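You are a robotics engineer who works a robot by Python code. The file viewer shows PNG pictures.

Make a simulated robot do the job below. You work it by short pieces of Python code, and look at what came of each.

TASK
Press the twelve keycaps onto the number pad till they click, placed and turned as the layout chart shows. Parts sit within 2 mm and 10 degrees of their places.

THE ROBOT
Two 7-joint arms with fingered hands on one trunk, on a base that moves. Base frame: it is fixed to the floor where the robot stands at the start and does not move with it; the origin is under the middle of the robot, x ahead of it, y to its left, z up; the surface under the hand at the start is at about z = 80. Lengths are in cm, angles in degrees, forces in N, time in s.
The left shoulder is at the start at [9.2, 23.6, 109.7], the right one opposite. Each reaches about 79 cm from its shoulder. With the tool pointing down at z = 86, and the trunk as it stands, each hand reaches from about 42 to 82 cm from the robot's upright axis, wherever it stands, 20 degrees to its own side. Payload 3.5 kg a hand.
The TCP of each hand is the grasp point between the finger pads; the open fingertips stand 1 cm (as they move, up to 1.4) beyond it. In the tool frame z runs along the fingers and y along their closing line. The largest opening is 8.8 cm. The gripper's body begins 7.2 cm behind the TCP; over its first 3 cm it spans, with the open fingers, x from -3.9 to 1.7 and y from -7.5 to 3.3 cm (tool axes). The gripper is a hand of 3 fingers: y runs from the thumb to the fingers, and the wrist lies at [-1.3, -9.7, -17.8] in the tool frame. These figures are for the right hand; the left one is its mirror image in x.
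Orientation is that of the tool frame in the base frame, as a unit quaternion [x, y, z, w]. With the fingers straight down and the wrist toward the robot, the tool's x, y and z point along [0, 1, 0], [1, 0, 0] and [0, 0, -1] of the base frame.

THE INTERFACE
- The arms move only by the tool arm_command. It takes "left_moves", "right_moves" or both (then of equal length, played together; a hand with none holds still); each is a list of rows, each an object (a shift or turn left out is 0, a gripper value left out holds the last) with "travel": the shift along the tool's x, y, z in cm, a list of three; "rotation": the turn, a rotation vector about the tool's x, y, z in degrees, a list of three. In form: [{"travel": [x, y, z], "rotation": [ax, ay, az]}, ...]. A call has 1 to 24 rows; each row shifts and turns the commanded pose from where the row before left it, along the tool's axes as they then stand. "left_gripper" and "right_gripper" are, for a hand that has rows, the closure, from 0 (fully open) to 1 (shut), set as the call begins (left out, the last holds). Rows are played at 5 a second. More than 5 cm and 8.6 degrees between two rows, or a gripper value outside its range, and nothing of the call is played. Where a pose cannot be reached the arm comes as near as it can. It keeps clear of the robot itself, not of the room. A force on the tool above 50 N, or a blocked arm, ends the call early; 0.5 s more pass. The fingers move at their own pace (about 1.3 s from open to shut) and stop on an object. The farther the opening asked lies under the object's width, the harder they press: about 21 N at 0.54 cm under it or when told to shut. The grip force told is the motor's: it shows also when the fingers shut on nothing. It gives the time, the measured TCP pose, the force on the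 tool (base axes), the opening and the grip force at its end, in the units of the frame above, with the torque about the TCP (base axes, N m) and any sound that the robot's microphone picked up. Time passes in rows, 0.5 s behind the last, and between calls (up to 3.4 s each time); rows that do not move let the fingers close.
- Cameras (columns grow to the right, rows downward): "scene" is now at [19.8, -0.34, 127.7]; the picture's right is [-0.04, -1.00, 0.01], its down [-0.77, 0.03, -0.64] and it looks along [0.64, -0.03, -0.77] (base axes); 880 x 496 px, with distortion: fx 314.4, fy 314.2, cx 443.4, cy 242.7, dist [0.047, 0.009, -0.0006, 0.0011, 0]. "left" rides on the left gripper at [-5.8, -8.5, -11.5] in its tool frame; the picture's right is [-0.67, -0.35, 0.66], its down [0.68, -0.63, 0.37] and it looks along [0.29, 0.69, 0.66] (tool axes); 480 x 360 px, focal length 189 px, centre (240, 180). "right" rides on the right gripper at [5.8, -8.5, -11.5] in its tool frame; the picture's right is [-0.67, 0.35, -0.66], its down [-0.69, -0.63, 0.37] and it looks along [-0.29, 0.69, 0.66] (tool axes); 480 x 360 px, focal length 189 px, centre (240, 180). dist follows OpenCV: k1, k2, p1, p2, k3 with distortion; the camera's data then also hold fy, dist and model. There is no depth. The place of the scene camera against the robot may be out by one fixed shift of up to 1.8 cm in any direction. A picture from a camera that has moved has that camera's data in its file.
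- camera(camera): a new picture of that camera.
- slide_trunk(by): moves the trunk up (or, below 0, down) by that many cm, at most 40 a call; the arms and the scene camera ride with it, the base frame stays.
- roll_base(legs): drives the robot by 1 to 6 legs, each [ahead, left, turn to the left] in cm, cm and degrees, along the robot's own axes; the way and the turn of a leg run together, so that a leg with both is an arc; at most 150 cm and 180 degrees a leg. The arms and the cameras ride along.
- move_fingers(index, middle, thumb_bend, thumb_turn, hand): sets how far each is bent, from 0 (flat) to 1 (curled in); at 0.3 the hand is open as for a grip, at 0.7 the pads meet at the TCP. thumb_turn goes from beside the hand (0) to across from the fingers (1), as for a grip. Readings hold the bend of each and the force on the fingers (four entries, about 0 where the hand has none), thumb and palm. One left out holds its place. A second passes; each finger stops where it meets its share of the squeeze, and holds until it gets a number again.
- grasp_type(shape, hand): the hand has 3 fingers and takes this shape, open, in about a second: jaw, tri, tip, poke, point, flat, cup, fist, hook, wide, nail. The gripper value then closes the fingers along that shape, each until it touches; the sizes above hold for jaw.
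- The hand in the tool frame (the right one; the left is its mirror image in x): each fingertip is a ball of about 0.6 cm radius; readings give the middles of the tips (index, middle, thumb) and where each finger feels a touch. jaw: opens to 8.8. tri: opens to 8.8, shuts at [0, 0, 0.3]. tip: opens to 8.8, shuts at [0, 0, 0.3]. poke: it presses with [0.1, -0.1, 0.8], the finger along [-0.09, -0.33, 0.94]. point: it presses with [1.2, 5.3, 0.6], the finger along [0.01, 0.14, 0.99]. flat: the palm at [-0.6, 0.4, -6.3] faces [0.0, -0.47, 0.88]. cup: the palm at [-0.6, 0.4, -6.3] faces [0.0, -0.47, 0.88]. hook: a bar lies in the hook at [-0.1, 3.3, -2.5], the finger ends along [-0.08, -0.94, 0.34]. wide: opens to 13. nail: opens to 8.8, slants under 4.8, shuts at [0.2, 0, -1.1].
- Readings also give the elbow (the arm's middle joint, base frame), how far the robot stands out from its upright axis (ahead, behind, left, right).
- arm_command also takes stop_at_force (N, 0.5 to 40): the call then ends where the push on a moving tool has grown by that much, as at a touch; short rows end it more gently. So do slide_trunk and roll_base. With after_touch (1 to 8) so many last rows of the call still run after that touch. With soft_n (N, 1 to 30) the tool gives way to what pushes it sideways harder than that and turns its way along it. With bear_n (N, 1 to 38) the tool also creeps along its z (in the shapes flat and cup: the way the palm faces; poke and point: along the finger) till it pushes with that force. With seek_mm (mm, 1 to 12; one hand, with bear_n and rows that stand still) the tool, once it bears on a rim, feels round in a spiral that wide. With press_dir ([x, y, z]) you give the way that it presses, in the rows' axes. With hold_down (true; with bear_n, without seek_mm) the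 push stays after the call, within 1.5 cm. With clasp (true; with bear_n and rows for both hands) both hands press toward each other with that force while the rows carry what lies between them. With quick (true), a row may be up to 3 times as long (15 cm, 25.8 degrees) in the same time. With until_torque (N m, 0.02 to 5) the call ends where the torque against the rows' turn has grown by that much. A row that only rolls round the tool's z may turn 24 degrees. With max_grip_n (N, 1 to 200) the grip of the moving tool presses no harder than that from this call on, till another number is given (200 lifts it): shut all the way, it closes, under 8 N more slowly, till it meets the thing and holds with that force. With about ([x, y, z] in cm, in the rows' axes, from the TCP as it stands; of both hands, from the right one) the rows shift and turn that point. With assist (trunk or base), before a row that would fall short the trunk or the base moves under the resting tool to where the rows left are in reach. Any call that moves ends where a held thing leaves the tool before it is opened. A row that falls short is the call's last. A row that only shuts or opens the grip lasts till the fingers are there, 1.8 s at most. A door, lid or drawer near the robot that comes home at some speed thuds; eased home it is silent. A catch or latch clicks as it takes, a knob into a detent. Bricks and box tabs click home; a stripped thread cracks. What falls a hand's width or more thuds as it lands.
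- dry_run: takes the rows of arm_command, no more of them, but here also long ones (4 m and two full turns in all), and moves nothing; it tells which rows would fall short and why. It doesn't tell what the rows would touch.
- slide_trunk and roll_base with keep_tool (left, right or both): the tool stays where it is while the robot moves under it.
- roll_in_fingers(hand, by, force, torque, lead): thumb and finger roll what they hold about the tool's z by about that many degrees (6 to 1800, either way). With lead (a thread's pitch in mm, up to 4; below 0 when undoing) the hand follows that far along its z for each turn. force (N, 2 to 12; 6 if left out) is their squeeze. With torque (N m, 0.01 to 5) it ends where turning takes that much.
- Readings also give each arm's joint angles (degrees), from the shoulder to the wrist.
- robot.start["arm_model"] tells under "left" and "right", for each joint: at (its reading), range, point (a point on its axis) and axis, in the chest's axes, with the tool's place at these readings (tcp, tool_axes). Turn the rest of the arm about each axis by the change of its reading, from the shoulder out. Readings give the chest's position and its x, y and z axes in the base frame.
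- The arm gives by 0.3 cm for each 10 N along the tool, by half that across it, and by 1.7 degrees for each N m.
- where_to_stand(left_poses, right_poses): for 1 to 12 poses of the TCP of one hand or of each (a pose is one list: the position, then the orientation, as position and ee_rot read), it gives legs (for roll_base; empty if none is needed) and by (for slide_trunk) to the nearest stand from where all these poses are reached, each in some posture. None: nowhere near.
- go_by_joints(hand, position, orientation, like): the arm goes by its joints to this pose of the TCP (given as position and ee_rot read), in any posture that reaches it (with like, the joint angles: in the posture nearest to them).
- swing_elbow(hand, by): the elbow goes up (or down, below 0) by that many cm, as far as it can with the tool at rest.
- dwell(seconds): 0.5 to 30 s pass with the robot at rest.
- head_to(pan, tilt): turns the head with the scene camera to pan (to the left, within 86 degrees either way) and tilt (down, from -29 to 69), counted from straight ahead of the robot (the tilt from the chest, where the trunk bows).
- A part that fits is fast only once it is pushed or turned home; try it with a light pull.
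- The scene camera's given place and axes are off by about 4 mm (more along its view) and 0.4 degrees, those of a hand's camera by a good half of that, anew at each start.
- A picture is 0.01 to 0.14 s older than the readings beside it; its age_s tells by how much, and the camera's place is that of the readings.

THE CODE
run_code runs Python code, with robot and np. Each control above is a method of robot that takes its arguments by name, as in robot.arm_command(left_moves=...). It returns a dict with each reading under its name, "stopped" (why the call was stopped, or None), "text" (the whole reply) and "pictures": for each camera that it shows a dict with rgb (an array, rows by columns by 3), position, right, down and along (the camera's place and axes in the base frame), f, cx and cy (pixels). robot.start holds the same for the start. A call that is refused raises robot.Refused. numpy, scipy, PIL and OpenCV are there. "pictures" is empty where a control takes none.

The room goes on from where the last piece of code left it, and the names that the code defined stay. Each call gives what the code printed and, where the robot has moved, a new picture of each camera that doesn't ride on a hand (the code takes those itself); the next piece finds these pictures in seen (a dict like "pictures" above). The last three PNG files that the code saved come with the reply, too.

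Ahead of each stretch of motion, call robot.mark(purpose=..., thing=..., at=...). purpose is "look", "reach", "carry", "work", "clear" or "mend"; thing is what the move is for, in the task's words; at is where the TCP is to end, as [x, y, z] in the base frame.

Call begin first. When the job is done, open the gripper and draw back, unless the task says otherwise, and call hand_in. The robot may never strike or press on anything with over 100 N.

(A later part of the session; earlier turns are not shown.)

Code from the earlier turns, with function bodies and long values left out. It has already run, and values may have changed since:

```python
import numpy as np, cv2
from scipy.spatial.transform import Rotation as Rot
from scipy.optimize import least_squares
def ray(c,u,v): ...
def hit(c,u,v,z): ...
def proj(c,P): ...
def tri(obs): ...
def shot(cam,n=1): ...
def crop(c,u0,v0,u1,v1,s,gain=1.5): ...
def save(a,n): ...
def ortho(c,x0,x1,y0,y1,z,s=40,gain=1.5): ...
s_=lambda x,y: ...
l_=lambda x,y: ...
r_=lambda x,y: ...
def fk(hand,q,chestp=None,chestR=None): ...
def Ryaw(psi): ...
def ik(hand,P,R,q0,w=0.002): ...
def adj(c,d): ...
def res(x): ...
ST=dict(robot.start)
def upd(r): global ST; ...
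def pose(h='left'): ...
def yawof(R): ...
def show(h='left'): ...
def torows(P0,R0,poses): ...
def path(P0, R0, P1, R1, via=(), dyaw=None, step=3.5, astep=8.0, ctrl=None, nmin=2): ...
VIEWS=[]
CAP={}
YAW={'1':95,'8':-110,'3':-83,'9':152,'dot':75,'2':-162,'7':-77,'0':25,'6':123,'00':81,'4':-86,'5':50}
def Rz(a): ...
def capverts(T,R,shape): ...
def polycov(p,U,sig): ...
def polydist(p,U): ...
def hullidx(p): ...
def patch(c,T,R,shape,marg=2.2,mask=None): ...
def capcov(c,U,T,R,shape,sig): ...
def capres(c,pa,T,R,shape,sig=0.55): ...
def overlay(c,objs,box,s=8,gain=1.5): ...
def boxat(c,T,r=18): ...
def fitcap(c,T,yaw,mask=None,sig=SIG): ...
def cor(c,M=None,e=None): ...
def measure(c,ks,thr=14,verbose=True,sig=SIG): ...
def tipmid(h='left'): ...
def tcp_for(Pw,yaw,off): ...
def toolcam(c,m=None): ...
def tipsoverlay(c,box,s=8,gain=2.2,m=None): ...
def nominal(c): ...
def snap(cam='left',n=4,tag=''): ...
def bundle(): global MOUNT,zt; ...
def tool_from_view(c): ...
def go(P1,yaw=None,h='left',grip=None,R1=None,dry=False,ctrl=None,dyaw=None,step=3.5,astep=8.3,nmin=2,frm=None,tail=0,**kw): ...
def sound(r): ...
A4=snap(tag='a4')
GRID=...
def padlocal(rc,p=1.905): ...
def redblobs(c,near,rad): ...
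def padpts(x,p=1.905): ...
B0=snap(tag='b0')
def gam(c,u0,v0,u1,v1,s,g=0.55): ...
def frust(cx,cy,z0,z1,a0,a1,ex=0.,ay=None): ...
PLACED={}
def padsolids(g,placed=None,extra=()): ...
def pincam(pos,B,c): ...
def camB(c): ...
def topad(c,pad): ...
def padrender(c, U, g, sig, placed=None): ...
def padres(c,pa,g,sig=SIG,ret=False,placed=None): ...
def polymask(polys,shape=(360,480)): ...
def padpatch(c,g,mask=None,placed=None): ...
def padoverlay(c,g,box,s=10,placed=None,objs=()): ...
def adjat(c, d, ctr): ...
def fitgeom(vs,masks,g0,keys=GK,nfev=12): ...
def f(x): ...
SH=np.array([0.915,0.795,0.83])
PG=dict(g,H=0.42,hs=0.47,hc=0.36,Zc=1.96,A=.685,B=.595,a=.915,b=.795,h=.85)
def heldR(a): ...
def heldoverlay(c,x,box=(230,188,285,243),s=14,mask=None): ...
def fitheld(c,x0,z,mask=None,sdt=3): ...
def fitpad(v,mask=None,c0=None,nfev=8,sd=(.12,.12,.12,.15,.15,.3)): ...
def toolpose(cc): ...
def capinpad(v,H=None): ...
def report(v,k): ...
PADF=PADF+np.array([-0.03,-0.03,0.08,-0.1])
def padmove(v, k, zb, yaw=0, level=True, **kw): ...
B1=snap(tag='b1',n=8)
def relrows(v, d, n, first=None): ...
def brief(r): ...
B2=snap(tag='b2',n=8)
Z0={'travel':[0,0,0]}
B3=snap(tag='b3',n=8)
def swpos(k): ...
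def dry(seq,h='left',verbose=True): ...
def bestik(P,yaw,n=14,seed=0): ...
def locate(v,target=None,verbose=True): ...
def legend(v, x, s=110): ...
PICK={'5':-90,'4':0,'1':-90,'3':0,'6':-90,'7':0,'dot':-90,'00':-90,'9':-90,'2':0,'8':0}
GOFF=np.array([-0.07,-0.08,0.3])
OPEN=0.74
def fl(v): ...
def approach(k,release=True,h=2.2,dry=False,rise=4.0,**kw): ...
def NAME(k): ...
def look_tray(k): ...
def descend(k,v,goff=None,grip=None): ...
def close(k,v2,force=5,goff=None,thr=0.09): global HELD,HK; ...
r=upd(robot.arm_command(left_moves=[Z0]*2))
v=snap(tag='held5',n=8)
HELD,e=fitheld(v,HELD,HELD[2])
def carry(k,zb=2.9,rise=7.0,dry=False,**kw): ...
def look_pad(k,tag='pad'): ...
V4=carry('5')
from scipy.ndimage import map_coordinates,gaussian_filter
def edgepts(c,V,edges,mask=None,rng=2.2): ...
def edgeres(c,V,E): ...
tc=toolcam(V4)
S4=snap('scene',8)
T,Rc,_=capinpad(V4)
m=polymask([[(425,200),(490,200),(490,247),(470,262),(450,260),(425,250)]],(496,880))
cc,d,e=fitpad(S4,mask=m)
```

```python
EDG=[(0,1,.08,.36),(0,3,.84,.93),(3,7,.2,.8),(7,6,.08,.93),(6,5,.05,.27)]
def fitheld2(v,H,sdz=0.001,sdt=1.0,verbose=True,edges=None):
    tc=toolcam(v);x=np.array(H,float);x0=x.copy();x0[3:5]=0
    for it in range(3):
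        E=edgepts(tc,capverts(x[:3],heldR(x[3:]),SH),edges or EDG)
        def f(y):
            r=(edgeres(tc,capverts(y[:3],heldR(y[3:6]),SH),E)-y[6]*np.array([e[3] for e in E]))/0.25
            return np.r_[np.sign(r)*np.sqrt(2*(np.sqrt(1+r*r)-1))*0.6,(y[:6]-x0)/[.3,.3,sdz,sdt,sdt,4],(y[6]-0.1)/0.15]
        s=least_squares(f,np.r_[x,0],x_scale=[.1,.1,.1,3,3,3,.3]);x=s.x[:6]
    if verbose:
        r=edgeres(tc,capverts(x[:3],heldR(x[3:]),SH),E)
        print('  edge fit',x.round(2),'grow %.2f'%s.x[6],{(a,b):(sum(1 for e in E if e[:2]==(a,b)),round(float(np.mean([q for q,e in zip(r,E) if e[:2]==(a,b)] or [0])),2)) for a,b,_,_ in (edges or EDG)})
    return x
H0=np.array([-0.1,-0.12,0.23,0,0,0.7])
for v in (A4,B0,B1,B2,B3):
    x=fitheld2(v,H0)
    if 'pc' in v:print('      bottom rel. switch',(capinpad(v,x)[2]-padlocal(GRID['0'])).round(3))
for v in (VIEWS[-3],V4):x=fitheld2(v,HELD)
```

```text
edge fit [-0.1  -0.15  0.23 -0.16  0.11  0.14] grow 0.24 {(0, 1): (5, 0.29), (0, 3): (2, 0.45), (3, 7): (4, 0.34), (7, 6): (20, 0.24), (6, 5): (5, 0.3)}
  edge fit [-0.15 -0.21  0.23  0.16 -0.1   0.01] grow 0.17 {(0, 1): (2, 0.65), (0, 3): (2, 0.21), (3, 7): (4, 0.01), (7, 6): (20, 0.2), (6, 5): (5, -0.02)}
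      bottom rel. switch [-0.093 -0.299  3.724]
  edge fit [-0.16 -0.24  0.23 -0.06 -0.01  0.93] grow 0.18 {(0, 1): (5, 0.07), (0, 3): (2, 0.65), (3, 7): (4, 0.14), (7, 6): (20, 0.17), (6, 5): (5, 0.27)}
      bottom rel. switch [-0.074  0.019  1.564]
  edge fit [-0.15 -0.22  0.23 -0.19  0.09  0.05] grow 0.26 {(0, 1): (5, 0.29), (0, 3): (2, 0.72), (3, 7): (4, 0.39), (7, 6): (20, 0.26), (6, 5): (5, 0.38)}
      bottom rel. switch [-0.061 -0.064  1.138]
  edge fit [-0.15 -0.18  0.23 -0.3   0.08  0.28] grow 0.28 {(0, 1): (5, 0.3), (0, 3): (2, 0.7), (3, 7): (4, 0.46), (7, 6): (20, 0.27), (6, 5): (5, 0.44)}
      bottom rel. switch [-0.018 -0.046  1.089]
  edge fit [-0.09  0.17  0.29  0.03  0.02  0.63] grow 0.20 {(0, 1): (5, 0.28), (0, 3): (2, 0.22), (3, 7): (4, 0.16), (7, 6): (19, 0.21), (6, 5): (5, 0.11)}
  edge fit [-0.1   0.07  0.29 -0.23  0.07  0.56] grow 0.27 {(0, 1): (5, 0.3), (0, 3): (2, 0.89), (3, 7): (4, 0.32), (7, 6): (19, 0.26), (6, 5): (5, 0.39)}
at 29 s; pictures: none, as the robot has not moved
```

```python
BIAS=np.array([0.04,0.04,0,0,0,0])
def refit(v):
    global HELD
    HELD=fitheld2(v,HELD)+BIAS;HELD[3:5]=0
def aimrows(v,k,zb,step=0.3):
    # rows that bring the cap's bottom centre over the stem, lateral part first
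    P,R=toolpose(v['pc']);R1=Rz(PICK[k])@heldR(HELD[3:]).T
    P1=padlocal(GRID[k])+[0,0,zb]-R1@(HELD[:3]+[0,0,SH[2]])
    dz=P[2]-P1[2];n=max(2,int(np.ceil(dz/step)));rv=Rot.from_matrix(R1@R.T).as_rotvec()
    print('  move',(P1-P).round(2),np.degrees(rv).round(1))
    ps=[]
    for i in range(1,n+1):
        f=min(1,i/2);ps.append((np.r_[P[:2]+(P1-P)[:2]*f,P[2]-dz*i/n],Rot.from_rotvec(rv*f).as_matrix()@R))
    return torows(P,R,ps)
def down(d):return {'travel':[0,0,float(d)]}
def press(k,v):
    rows=aimrows(v,k,1.4)+[down(0.12)]*6
    post=[down(0.06),down(-0.16),down(-0.16),down(-0.1),Z0,Z0,Z0]
    robot.mark(purpose='work',thing='keycap '+NAME(k),at=fl(swpos(k)+[0,0,2.2]))
    r=upd(robot.arm_command(left_moves=rows+post,stop_at_force=4,after_touch=len(post)));brief(r)
    v=snap(tag='pull'+k,n=8);cc,d,e=fitpad(v);report(v,k);check(v,k);return v
def check(v,k,zc=None):
    # where the cap itself stands on the pad, assuming the seated height
    cc=v['pc'];P,R=toolpose(cc);T=padlocal(GRID[k])+[0,0,PG['Zc'] if zc is None else zc];Tt=R.T@(T-P)
    x=fitheld2(v,np.r_[Tt,0,0,0])+BIAS;print('  seated? cap top vs its place',(P+R@x[:3]-T).round(2),'z in tool',Tt[2].round(2))
    save(np.hstack([heldoverlay(v,np.r_[Tt,0,0,0],s=12),cv2.resize(gam(v,215,165,310,260,7),(660,660))]),'b.png')
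refit(V4);report(V4,'5');V5=press('5',V4)
```

```text
edge fit [-0.1   0.07  0.29 -0.23  0.07  0.56] grow 0.27 {(0, 1): (5, 0.3), (0, 3): (2, 0.89), (3, 7): (4, 0.32), (7, 6): (19, 0.26), (6, 5): (5, 0.39)}
cap bottom rel. switch [0.176 0.119 2.826] (stem top 1.25) tilt [-0.1 -0.2] yaw -90.6
  move [-0.17 -0.11 -1.43] [-0.2  0.1  0.6]
t 32.7 stop None P [52.73, -5.83, 85.23] F [-0.2, -0.5, 2.9] mean [0.15, -0.09, 2.03] w 1.22 ff [2.3, 0.1, 0.1, 0.1, 1.6, 0.0] touch [[-0.08, 0.79, 0.69], None, [0.28, -0.86, 0.76]] tips [[-0.09, 0.73, 0.18], [-0.07, -0.81, 0.14]] ['heard: snap']
cap bottom rel. switch [ 0.052 -0.045  1.628] (stem top 1.25) tilt [-0.1 -0.1] yaw -89.9
  edge fit [-0.14  0.02  0.79 -0.23  0.12  0.12] grow 0.22 {(0, 1): (2, -0.51), (0, 3): (2, 0.7), (3, 7): (4, 0.49), (7, 6): (19, 0.16), (6, 5): (5, 0.38)}
  seated? cap top vs its place [0.01 0.01 0.  ] z in tool 0.79
at 33 s; pictures: scene, b.png
```

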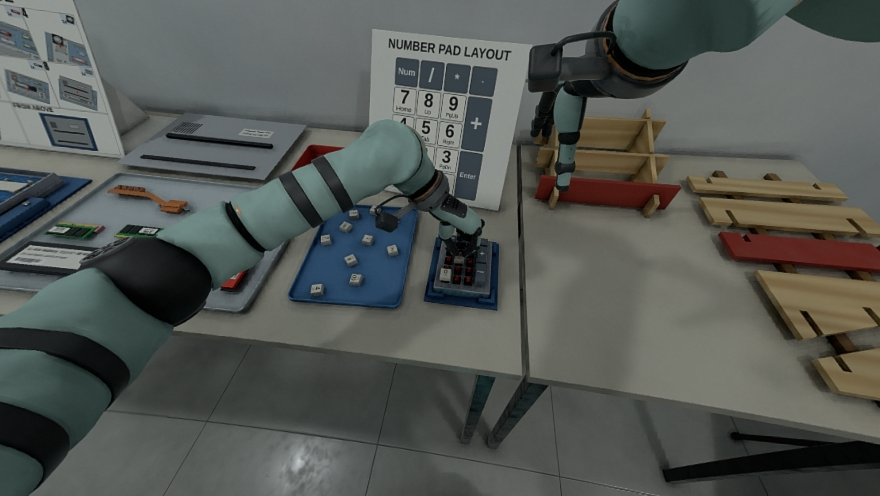

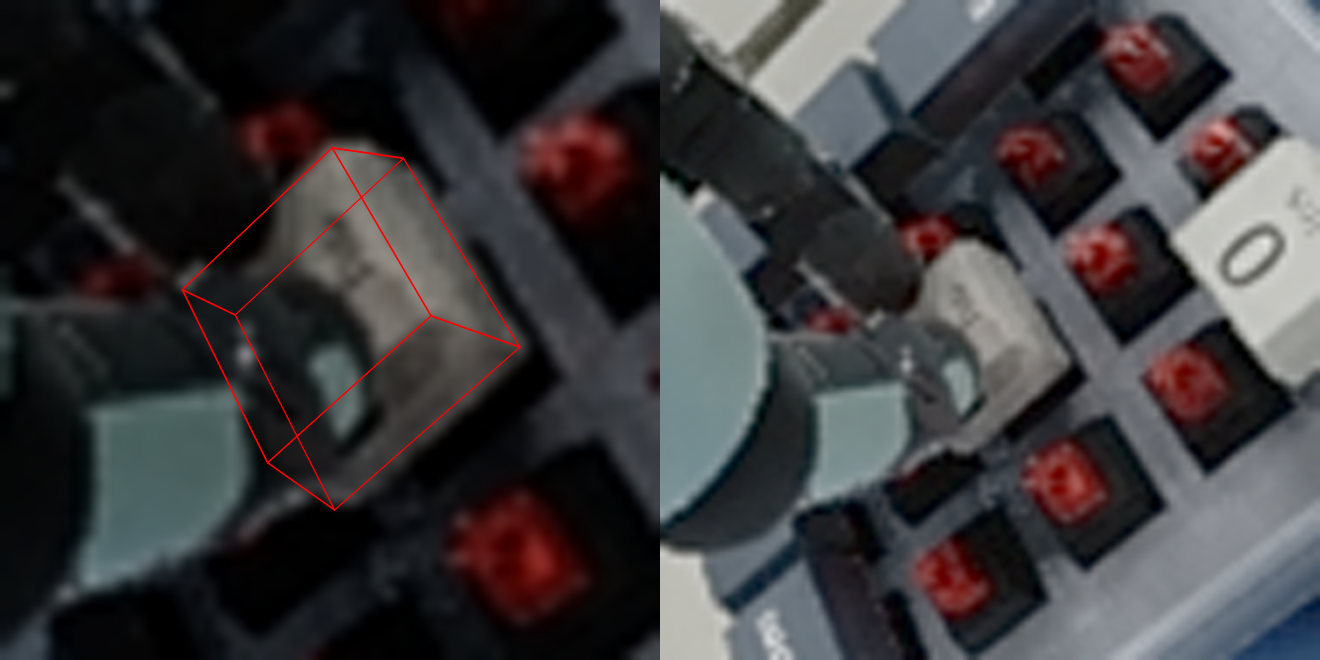

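```python
print(ST['text'].split('left_joint')[0]);print(ST['text'].split('head pan')[1])
PLACED['5']=1
def approach(k,release=True,h=2.2,dry=False,rise=4.0,goff=None,**kw):
    yaw=YAW[k]+PICK[k];T=tcp_for(CAP[k],yaw,GOFF if goff is None else goff)+[0,0,h];P0,R0=pose()
    lead=[(P0+[0,0,0.9],R0)];ps=path(lead[0][0],R0,T,Ryaw(yaw),dyaw=yaw-yawof(R0),ctrl=[P0+[0,0,rise],np.r_[T[:2],P0[2]+rise*0.8]],step=3.2,astep=8.4)
    rows=([Z0] if release else [])+torows(P0,R0,lead+ps)+[Z0]
    t=robot.dry_run(left_moves=rows[:24])['text'].split('\nleft fingertips')[0];print(len(rows),t)
    if dry or 'every row' not in t:return None
    robot.mark(purpose='reach',thing='keycap '+NAME(k),at=fl(T-[0,0,h]))
    r=upd(robot.arm_command(left_moves=rows[:24],left_gripper=OPEN,**kw));brief(r)
    if len(rows)>25:r=upd(robot.arm_command(left_moves=rows[24:]));brief(r)
    return look_tray(k)
GOFF=np.array([-0.07,0.0,0.25])
V=approach('4',release=False)
```

```text
t: 32.7
left_position: [52.73, -5.83, 85.23]
left_ee_rot: [0.997, -0.083, 0.001, -0.001]
left_ft_force: [-0.2, -0.5, 2.9]
left_mean force: [0.15, -0.09, 2.03]
left_torque: [-0.03, 0.0, 0.0]
left_grip_width: 1.22
left_grip_force: 5.2
left_shape: tip
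left_bend: [0.7, 0.99, 0.65, 1.0]
left_finger forces: [2.3, 0.1, 0.1, 0.1, 1.6, 0.0]
left_fingertips: [[-0.09, 0.73, 0.18], [0.73, -0.27, -4.79], [-0.07, -0.81, 0.14]]
left_touch: [[-0.08, 0.79, 0.69], -, [0.28, -0.86, 0.76]]

, tilt: [-2.4, 38.4]
heard: snap
16 every row is in reach
t 36.1 stop None P [49.26, 18.52, 83.38] F [1.0, 0.0, 0.2] mean None w 2.41 ff [0.0, 0.1, 0.0, 0.1, 0.0, 0.0] touch None tips [[0.02, 1.67, 0.25], [-0.01, -1.85, 0.14]] []
  odd 3 [-0.31 -0.02  0.94] 14.9
  used ['9', '7'] e [ 0.09  0.08  0.08  0.01 -0.1   0.1 ] rms 0.73
  target 4 shift [ 0.04 -0.04  0.6 ] res 4.7
  cap in tool [-0.27  0.13  2.03] yaw err -0.6
at 36 s; pictures: scene, a.png, b.png
```

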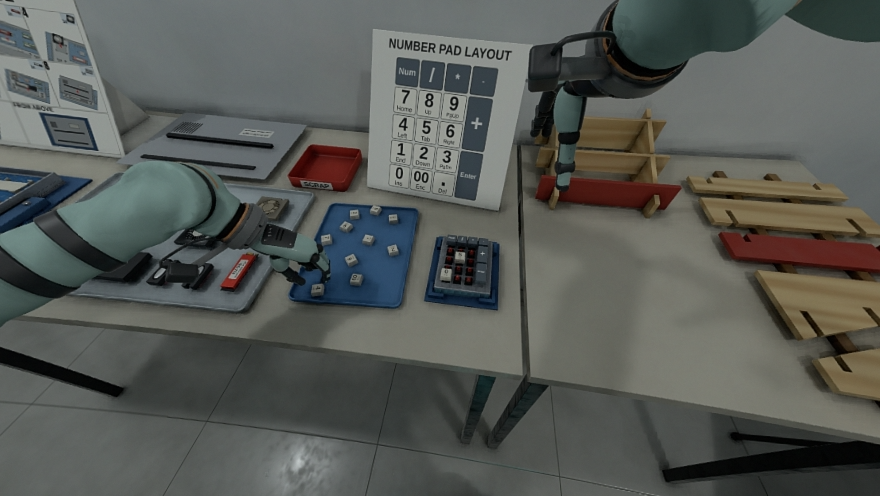

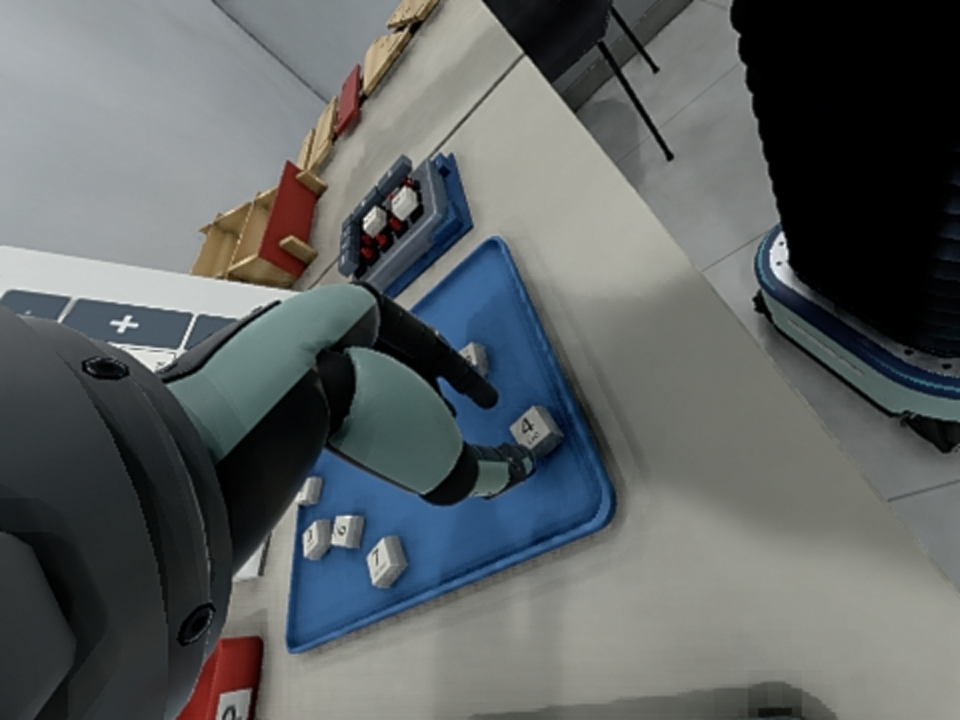

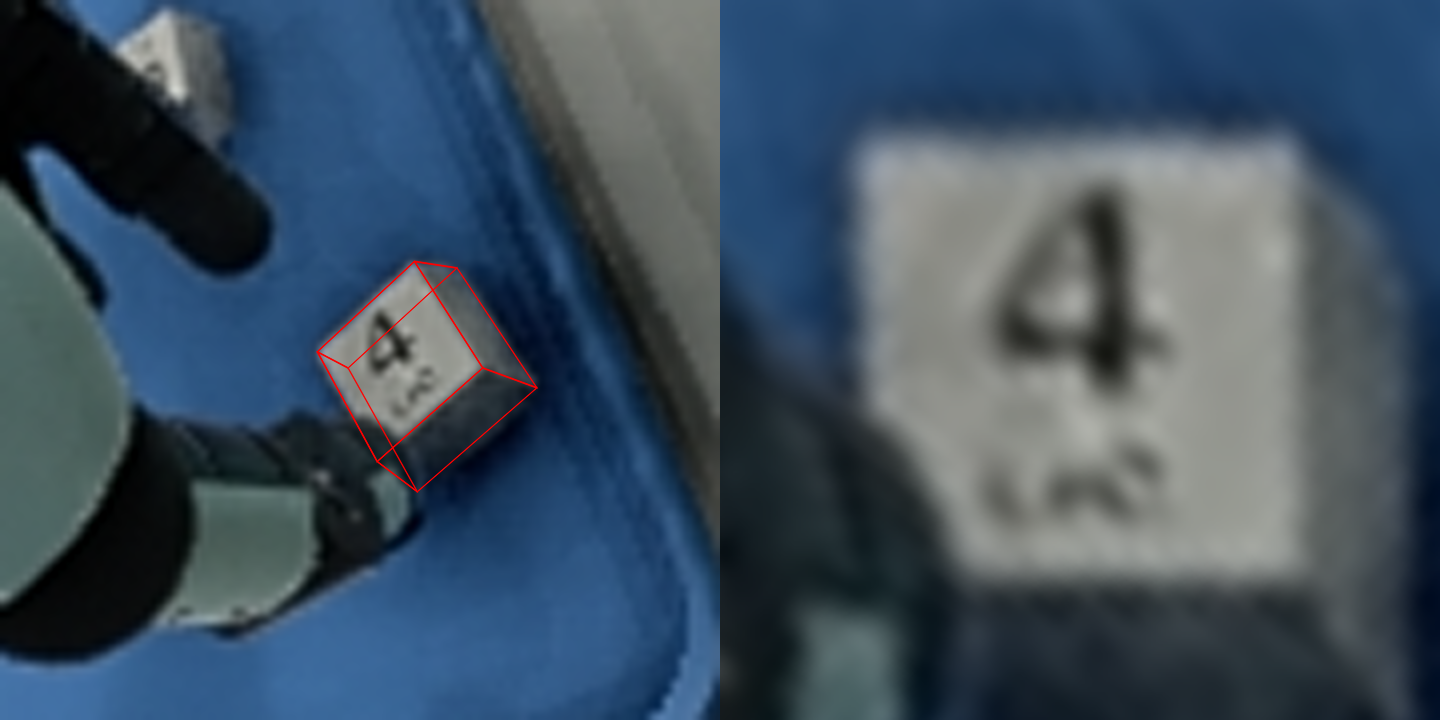

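```python
def close(k,v2,force=5,goff=None,thr=0.09):
    global HELD,HK
    goff=GOFF if goff is None else np.array(goff);d=v2['ct']-goff
    d=np.where(np.abs(d)>thr,d,0);d[1]=0
    rows=([{'travel':fl(d)}]+[Z0]*4) if d.any() else [Z0]
    r=upd(robot.arm_command(left_moves=rows,left_gripper=1.0,max_grip_n=force));brief(r)
    v=snap(tag='held'+k,n=8)
    C=CAP.pop(k);GONE[k]=C;P,R=locate(v);z=(R.T@(C-P))[2];print('  z in tool',round(z,2),'expected',round(v2['ct'][2]-d[2],2))
    z=0.5*(z+v2['ct'][2]-d[2])
    HELD,e=fitheld(v,[v2['ct'][0]-d[0],v2['ct'][1],z,0,0,0],z);HK=k;print('  held',HELD.round(2),round(e,2));refit(v)
    save(np.hstack([heldoverlay(v2,np.r_[v2['ct'],0,0,0],s=12),heldoverlay(v,HELD-BIAS,s=12)]),'c.png');return v
GONE={}
def okgrip(V2,goff=None):
    d=V2['ct']-(GOFF if goff is None else np.array(goff));return abs(d[0])<.3 and abs(d[1])<.25 and abs(d[2])<.3 and V2['tres']<13
def holding():return min(ST['left_finger forces'][0],ST['left_finger forces'][4])>0.7 and ST['left_fingertips'][0][1]-ST['left_fingertips'][2][1]>1.9
V2=descend('4',V)
if okgrip(V2):
    V3=close('4',V2)
    if holding():V4=carry('4',zb=2.6);refit(V4);report(V4,'4')
```

```text
t 37.1 stop None P [49.07, 18.4, 81.82] F [-0.5, 0.0, -1.0] mean None w 2.41 ff [0.0, 0.0, 0.0, 0.0, 0.0, 0.1] touch None tips [[0.02, 1.67, 0.25], [-0.01, -1.85, 0.14]] []
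  odd 3 [-0.14 -0.09  2.68] 17.3
  used ['9', '7'] e [ 0.05  0.08  0.03  0.02 -0.05  0.09] rms 0.46
  target 4 shift [-0.02  0.01 -0.46] res 7.8
  cap in tool [-0.06 -0.03  0.4 ] yaw err 0.4 tilt [0.1 0.2]
t 38.6 stop None P [48.93, 18.49, 81.71] F [0.3, -0.3, 1.1] mean [0.15, -0.02, 0.77] w 0.85 ff [5.4, 0.0, 0.1, 0.0, 5.7, 0.0] touch [[-0.01, 0.75, 0.5], None, [-0.04, -0.91, 0.4]] tips [[0.0, 1.16, 0.45], [-0.02, -1.29, 0.34]] []
  odd 3 [-0.28 -0.02  1.94] 17.1
  used ['9', '7'] e [ 0.07  0.07  0.07  0.01 -0.08  0.06] rms 0.65
  z in tool 0.28 expected 0.25
  held [-0.17  0.05  0.27  0.37  6.72  4.5 ] 0.32
  edge fit [-0.12 -0.07  0.27 -0.02  0.    0.39] grow 0.13 {(0, 1): (5, 0.09), (0, 3): (2, 0.25), (3, 7): (4, -0.02), (7, 6): (20, 0.1), (6, 5): (1, 0.27)}
15 every row is in reach
t 42.6 stop None P [53.17, -3.87, 86.29] F [-0.9, 1.0, -0.3] mean None w 0.82 ff [5.0, 0.0, 0.1, 0.0, 5.0, 0.1] touch [[-0.05, 0.68, 0.41], None, [0.03, -0.81, 0.38]] tips [[0.0, 1.16, 0.45], [-0.02, -1.29, 0.34]] []
  pad fit [ 0.045  0.051 -0.006  0.299  0.325  0.118] 0.27
cap bottom rel. switch [ 0.149 -0.101  2.707] (stem top 1.25) tilt [ 0.  -0.3] yaw -0.2
  edge fit [-0.15 -0.13  0.27 -0.01 -0.05  0.94] grow 0.27 {(0, 1): (3, 0.42), (0, 3): (2, 0.55), (3, 7): (4, 0.17), (7, 6): (20, 0.29), (6, 5): (5, 0.3)}
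cap bottom rel. switch [ 0.093 -0.133  2.707] (stem top 1.25) tilt [ 0.  -0.3] yaw -0.7
at 43 s; pictures: scene, c.png, a.png, b.png
```

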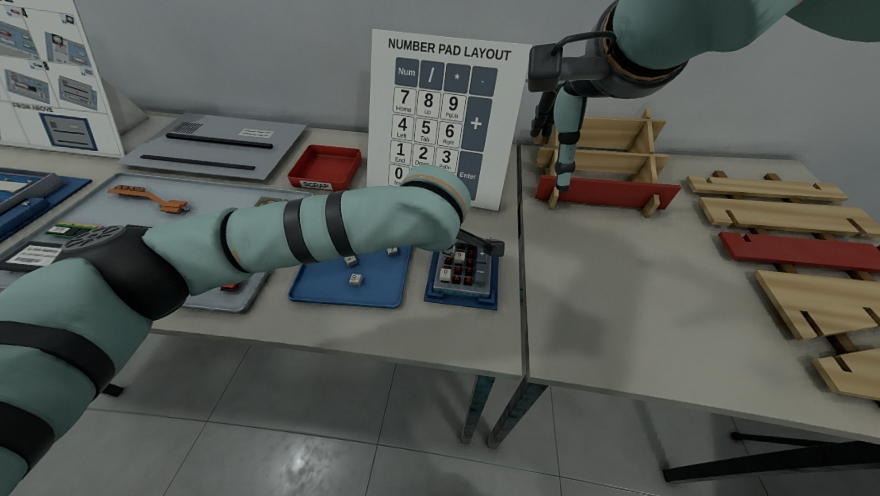

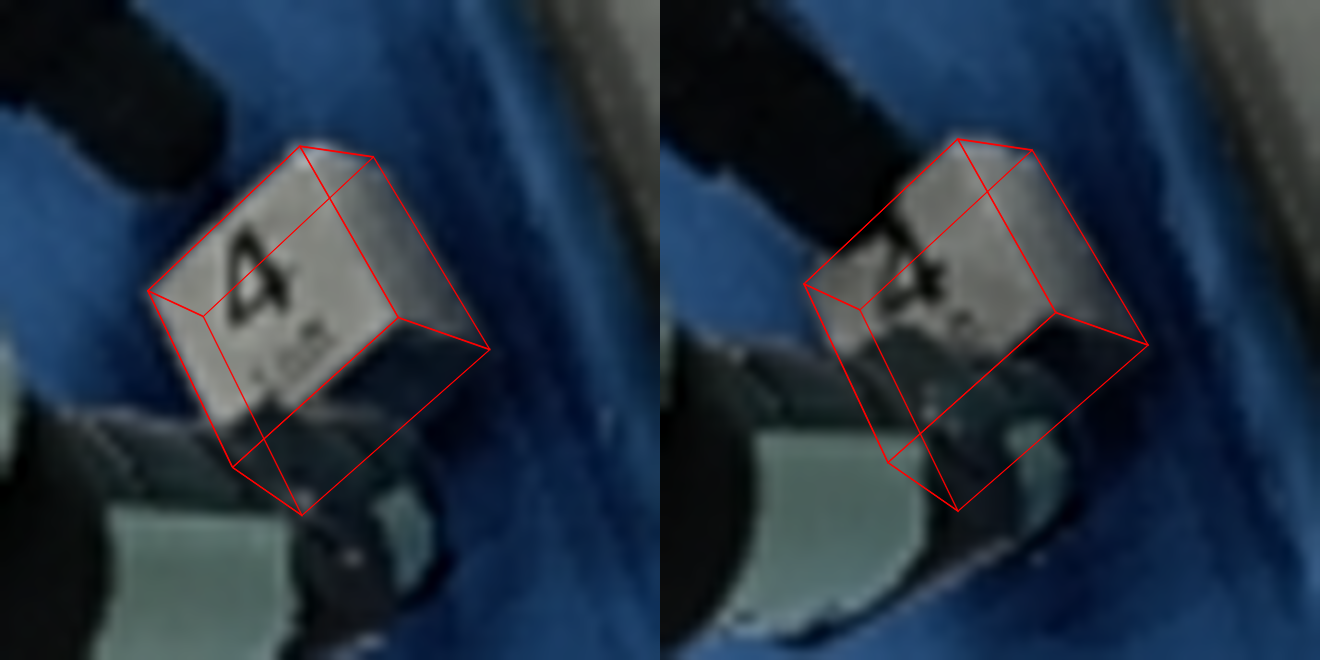

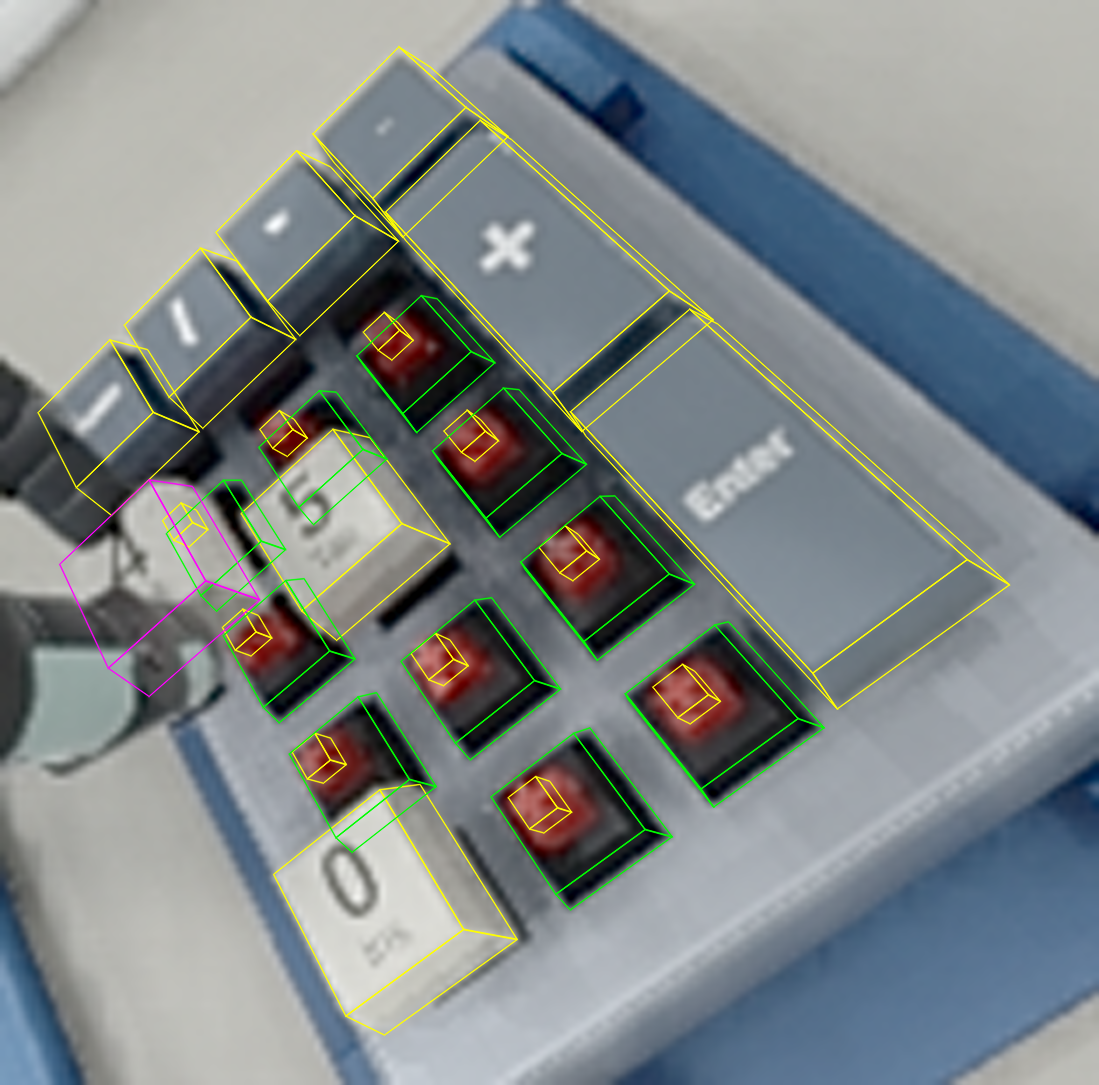

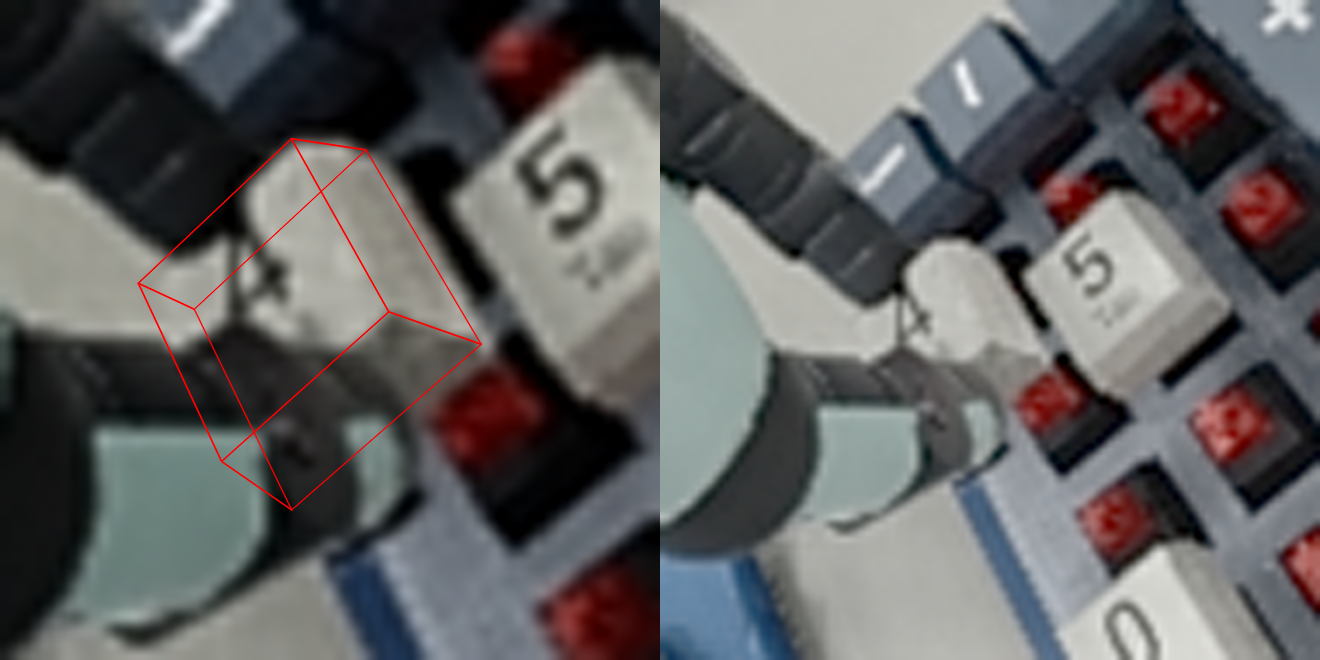

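```python
def press(k,v):
    rows=aimrows(v,k,1.45)+[down(0.11)]*7
    post=[down(0.05),down(-0.15),down(-0.15),Z0,Z0,Z0]
    robot.mark(purpose='work',thing='keycap '+NAME(k),at=fl(swpos(k)+[0,0,2.2]))
    t0=ST['t'];r=upd(robot.arm_command(left_moves=rows+post,stop_at_force=4,after_touch=len(post)));brief(r);print('  rows',len(rows+post),'took',round(r['t']-t0,1),r['text'][:200].split('left_position')[0])
    v=snap(tag='pull'+k,n=8);cc,d,e=fitpad(v);report(v,k);check(v,k);return v
V5=press('4',V4)
```

```text
move [-0.09  0.14 -1.26] [-0.3 -0.   0.7]
t 46.6 stop None P [52.97, -3.76, 84.72] F [0.5, -1.0, -0.7] mean [-0.49, -0.96, 0.23] w 0.81 ff [4.9, 0.0, 0.0, 0.0, 5.1, 0.0] touch [[-0.08, 0.73, 0.48], None, [0.03, -0.78, 0.32]] tips [[0.0, 1.16, 0.45], [-0.02, -1.29, 0.34]] ['heard: snap']
  rows 18 took 4.0 t: 46.6

cap bottom rel. switch [-0.11   0.05   1.249] (stem top 1.25) tilt [ 0.7 -0. ] yaw -0.1
  edge fit [-0.16 -0.05  0.39 -0.15 -0.    0.84] grow 0.26 {(0, 1): (5, 0.3), (0, 3): (2, 0.7), (3, 7): (2, 0.28), (7, 6): (4, 0.2), (6, 5): (5, 0.36)}
  seated? cap top vs its place [-0.03  0.04  0.  ] z in tool 0.39
at 47 s; pictures: scene, b.png
```

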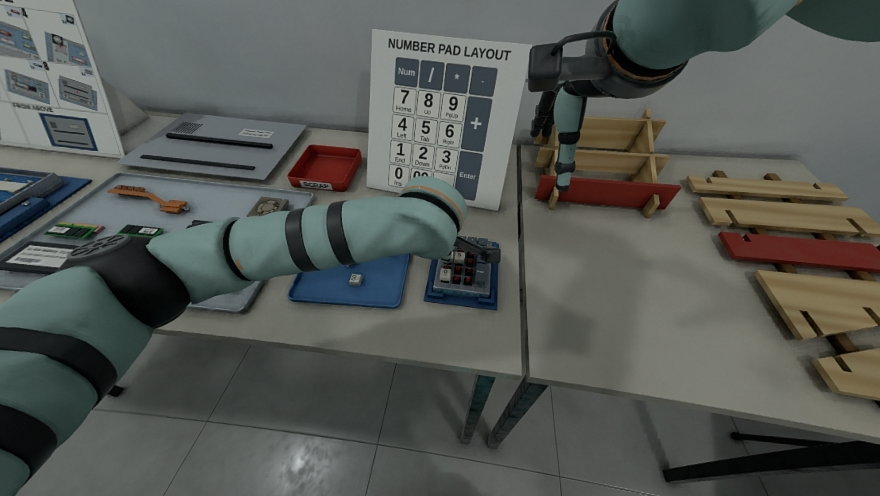

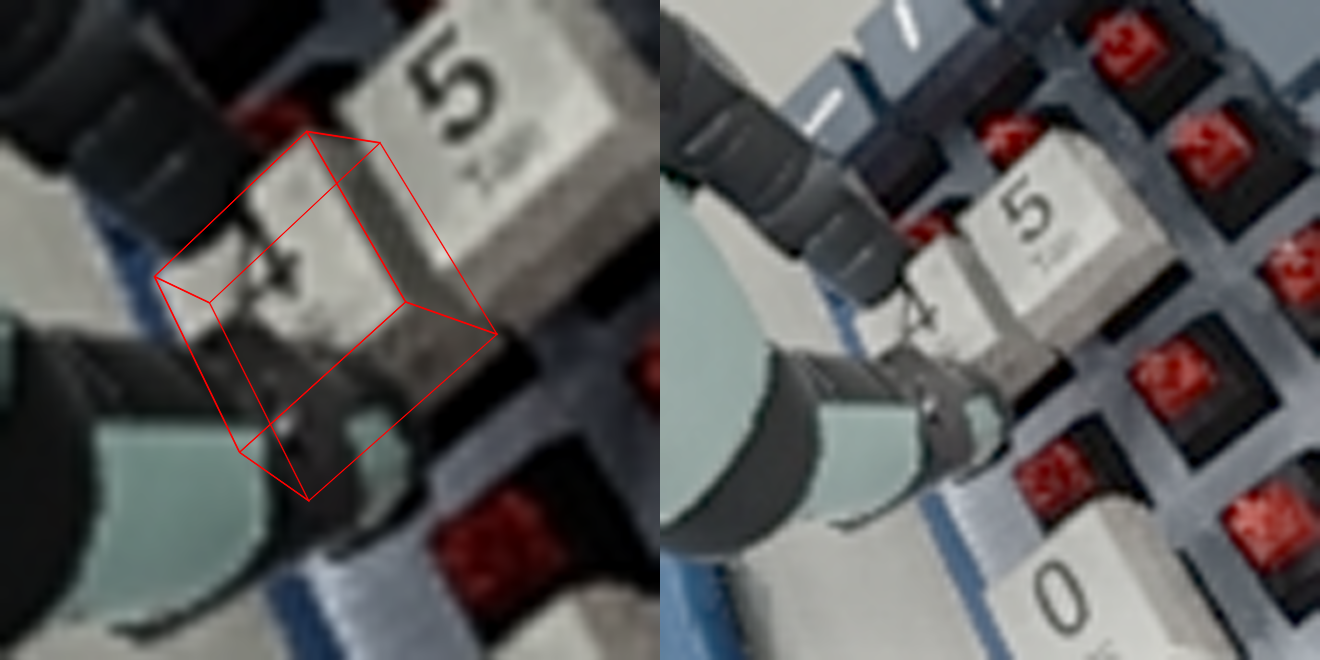

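```python
PLACED['4']=1
V=approach('1')
```

```text
13 every row is in reach
t 50.4 stop None P [65.37, 7.35, 83.91] F [-0.1, -0.4, 0.4] mean None w 2.66 ff [0.0, 0.0, 0.1, 0.0, 0.1, 0.0] touch None tips [[-0.04, 1.78, 0.18], [0.0, -1.9, 0.16]] []
  used ['9', 'dot', '2', '7'] e [ 0.02 -0.04  0.06  0.   -0.02 -0.08] rms 0.43
  target 1 shift [-0.   -0.01 -0.17] res 7.5
  cap in tool [-0.34 -0.09  2.51] yaw err 0.3
at 50 s; pictures: scene, a.png, b.png
```

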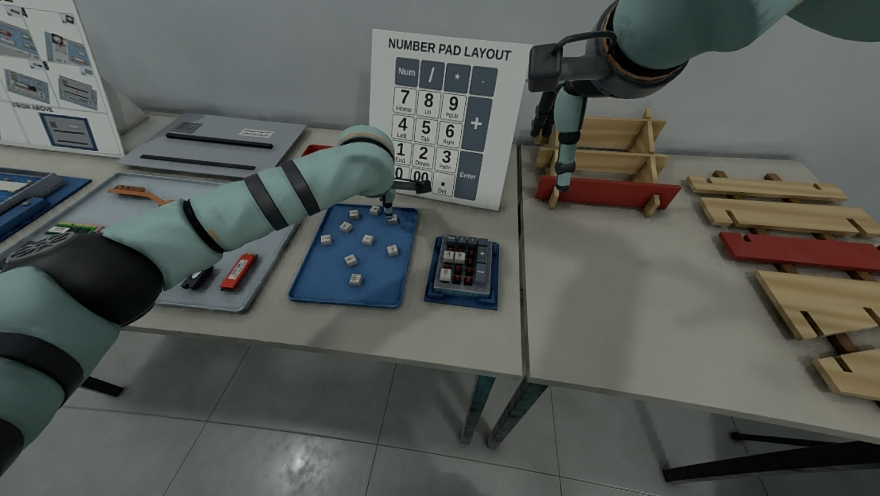

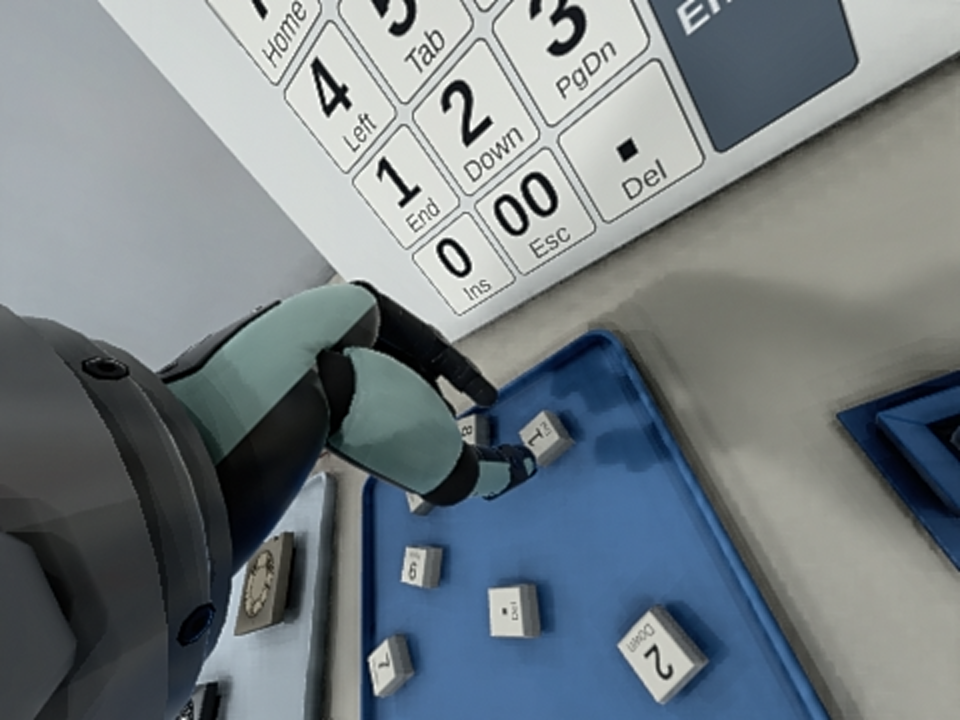

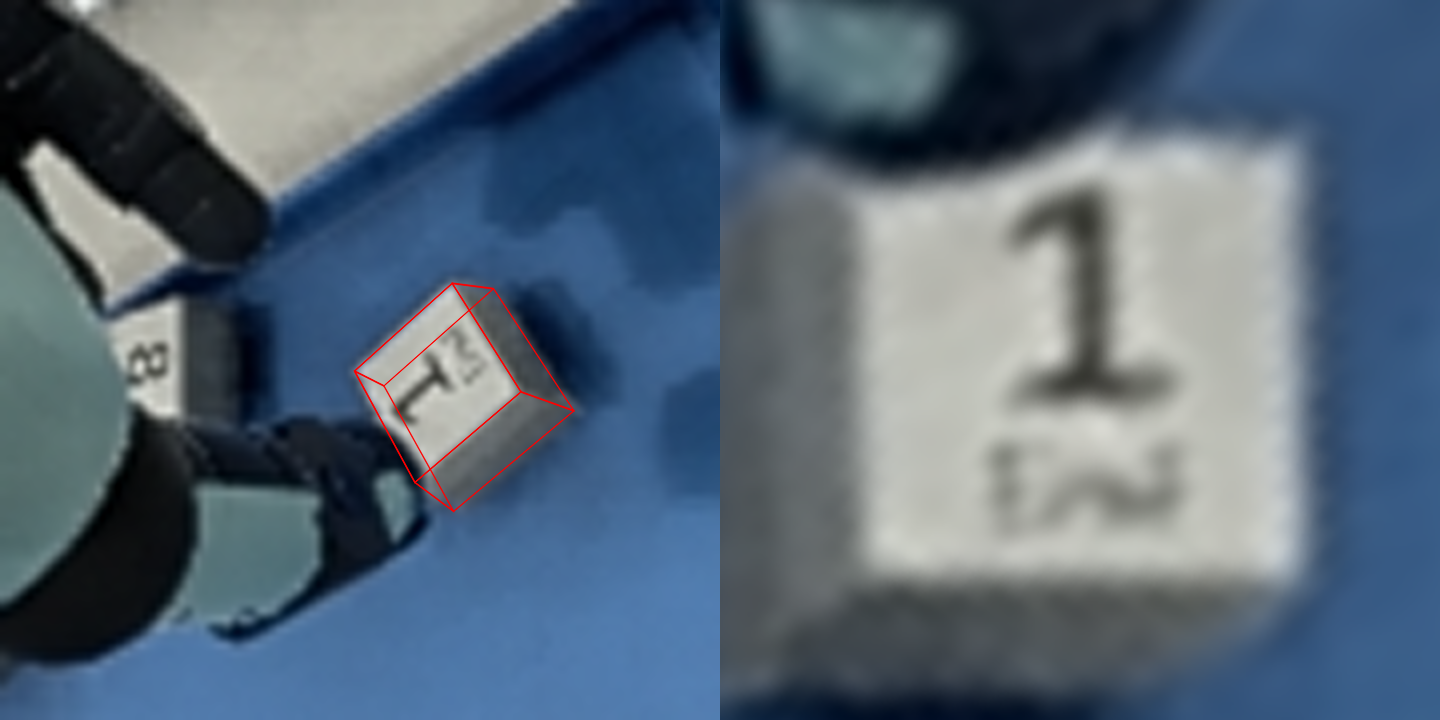

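```python
def fetch(k,V,goff=None,force=5,zb=2.6):
    global V2,V3,V4
    V2=descend(k,V,goff)
    if not okgrip(V2,goff):print('NOT OK');save(heldoverlay(V2,np.r_[V2['ct'],0,0,0],s=12),'c.png');return
    V3=close(k,V2,force,goff)
    if not holding():print('NOT HOLDING');return
    V4=carry(k,zb=zb)
    if V4 is not None:refit(V4);report(V4,k)
fetch('1',V,goff=[-0.07,0,0.22])
```

```text
t 51.8 stop None P [65.29, 6.89, 81.56] F [0.2, 0.3, -0.5] mean None w 2.66 ff [0.0, 0.0, 0.0, 0.0, 0.1, 0.0] touch None tips [[-0.04, 1.78, 0.18], [0.0, -1.9, 0.16]] []
  used ['9', 'dot', '7'] e [ 0.05  0.09  0.08  0.05 -0.03 -0.01] rms 0.55
  target 1 shift [ 0.01  0.03 -1.19] res 8.4
  cap in tool [-0.01  0.01  0.2 ] yaw err 1.5 tilt [0.2 0.1]
t 52.9 stop None P [65.31, 6.88, 81.6] F [-0.5, 1.0, 0.7] mean [0.14, -0.16, 0.15] w 1.49 ff [3.1, 0.0, 0.1, 0.0, 3.2, 0.1] touch [[-0.07, 0.67, 0.36], None, [0.04, -0.83, 0.33]] tips [[-0.13, 1.04, 0.3], [-0.01, -1.33, 0.18]] []
  used ['9', 'dot', '7'] e [ 0.04  0.09  0.07  0.05 -0.03 -0.01] rms 0.51
  z in tool 0.23 expected 0.2
  held [-0.02 -0.03  0.21 -3.69 -2.6  -0.53] 0.29
  edge fit [-0.06 -0.05  0.21 -0.15  0.04 -0.23] grow 0.22 {(0, 1): (5, 0.24), (0, 3): (2, 0.47), (3, 7): (4, 0.22), (7, 6): (20, 0.21), (6, 5): (5, 0.29)}
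18 every row is in reach
t 56.7 stop None P [51.1, -3.6, 86.35] F [-0.1, -0.2, 0.0] mean None w 1.4 ff [4.0, 0.0, 0.0, 0.0, 3.9, 0.1] touch [[-0.09, 0.67, 0.25], None, [-0.07, -0.93, 0.37]] tips [[-0.13, 1.04, 0.3], [-0.11, -1.35, 0.19]] []
  pad fit [ 0.071  0.031  0.01  -0.041 -0.075  0.067] 0.29
cap bottom rel. switch [-0.086  0.025  2.849] (stem top 1.25) tilt [0.  0.3] yaw -90.3
  edge fit [-0.14 -0.12  0.21 -0.25 -0.03 -0.85] grow 0.29 {(0, 1): (3, 1.2), (0, 3): (2, 0.64), (3, 7): (4, 0.34), (7, 6): (20, 0.3), (6, 5): (5, 0.4)}
cap bottom rel. switch [-0.165  0.093  2.849] (stem top 1.25) tilt [0.  0.3] yaw -89.6
at 57 s; pictures: scene, c.png, a.png, b.png
```

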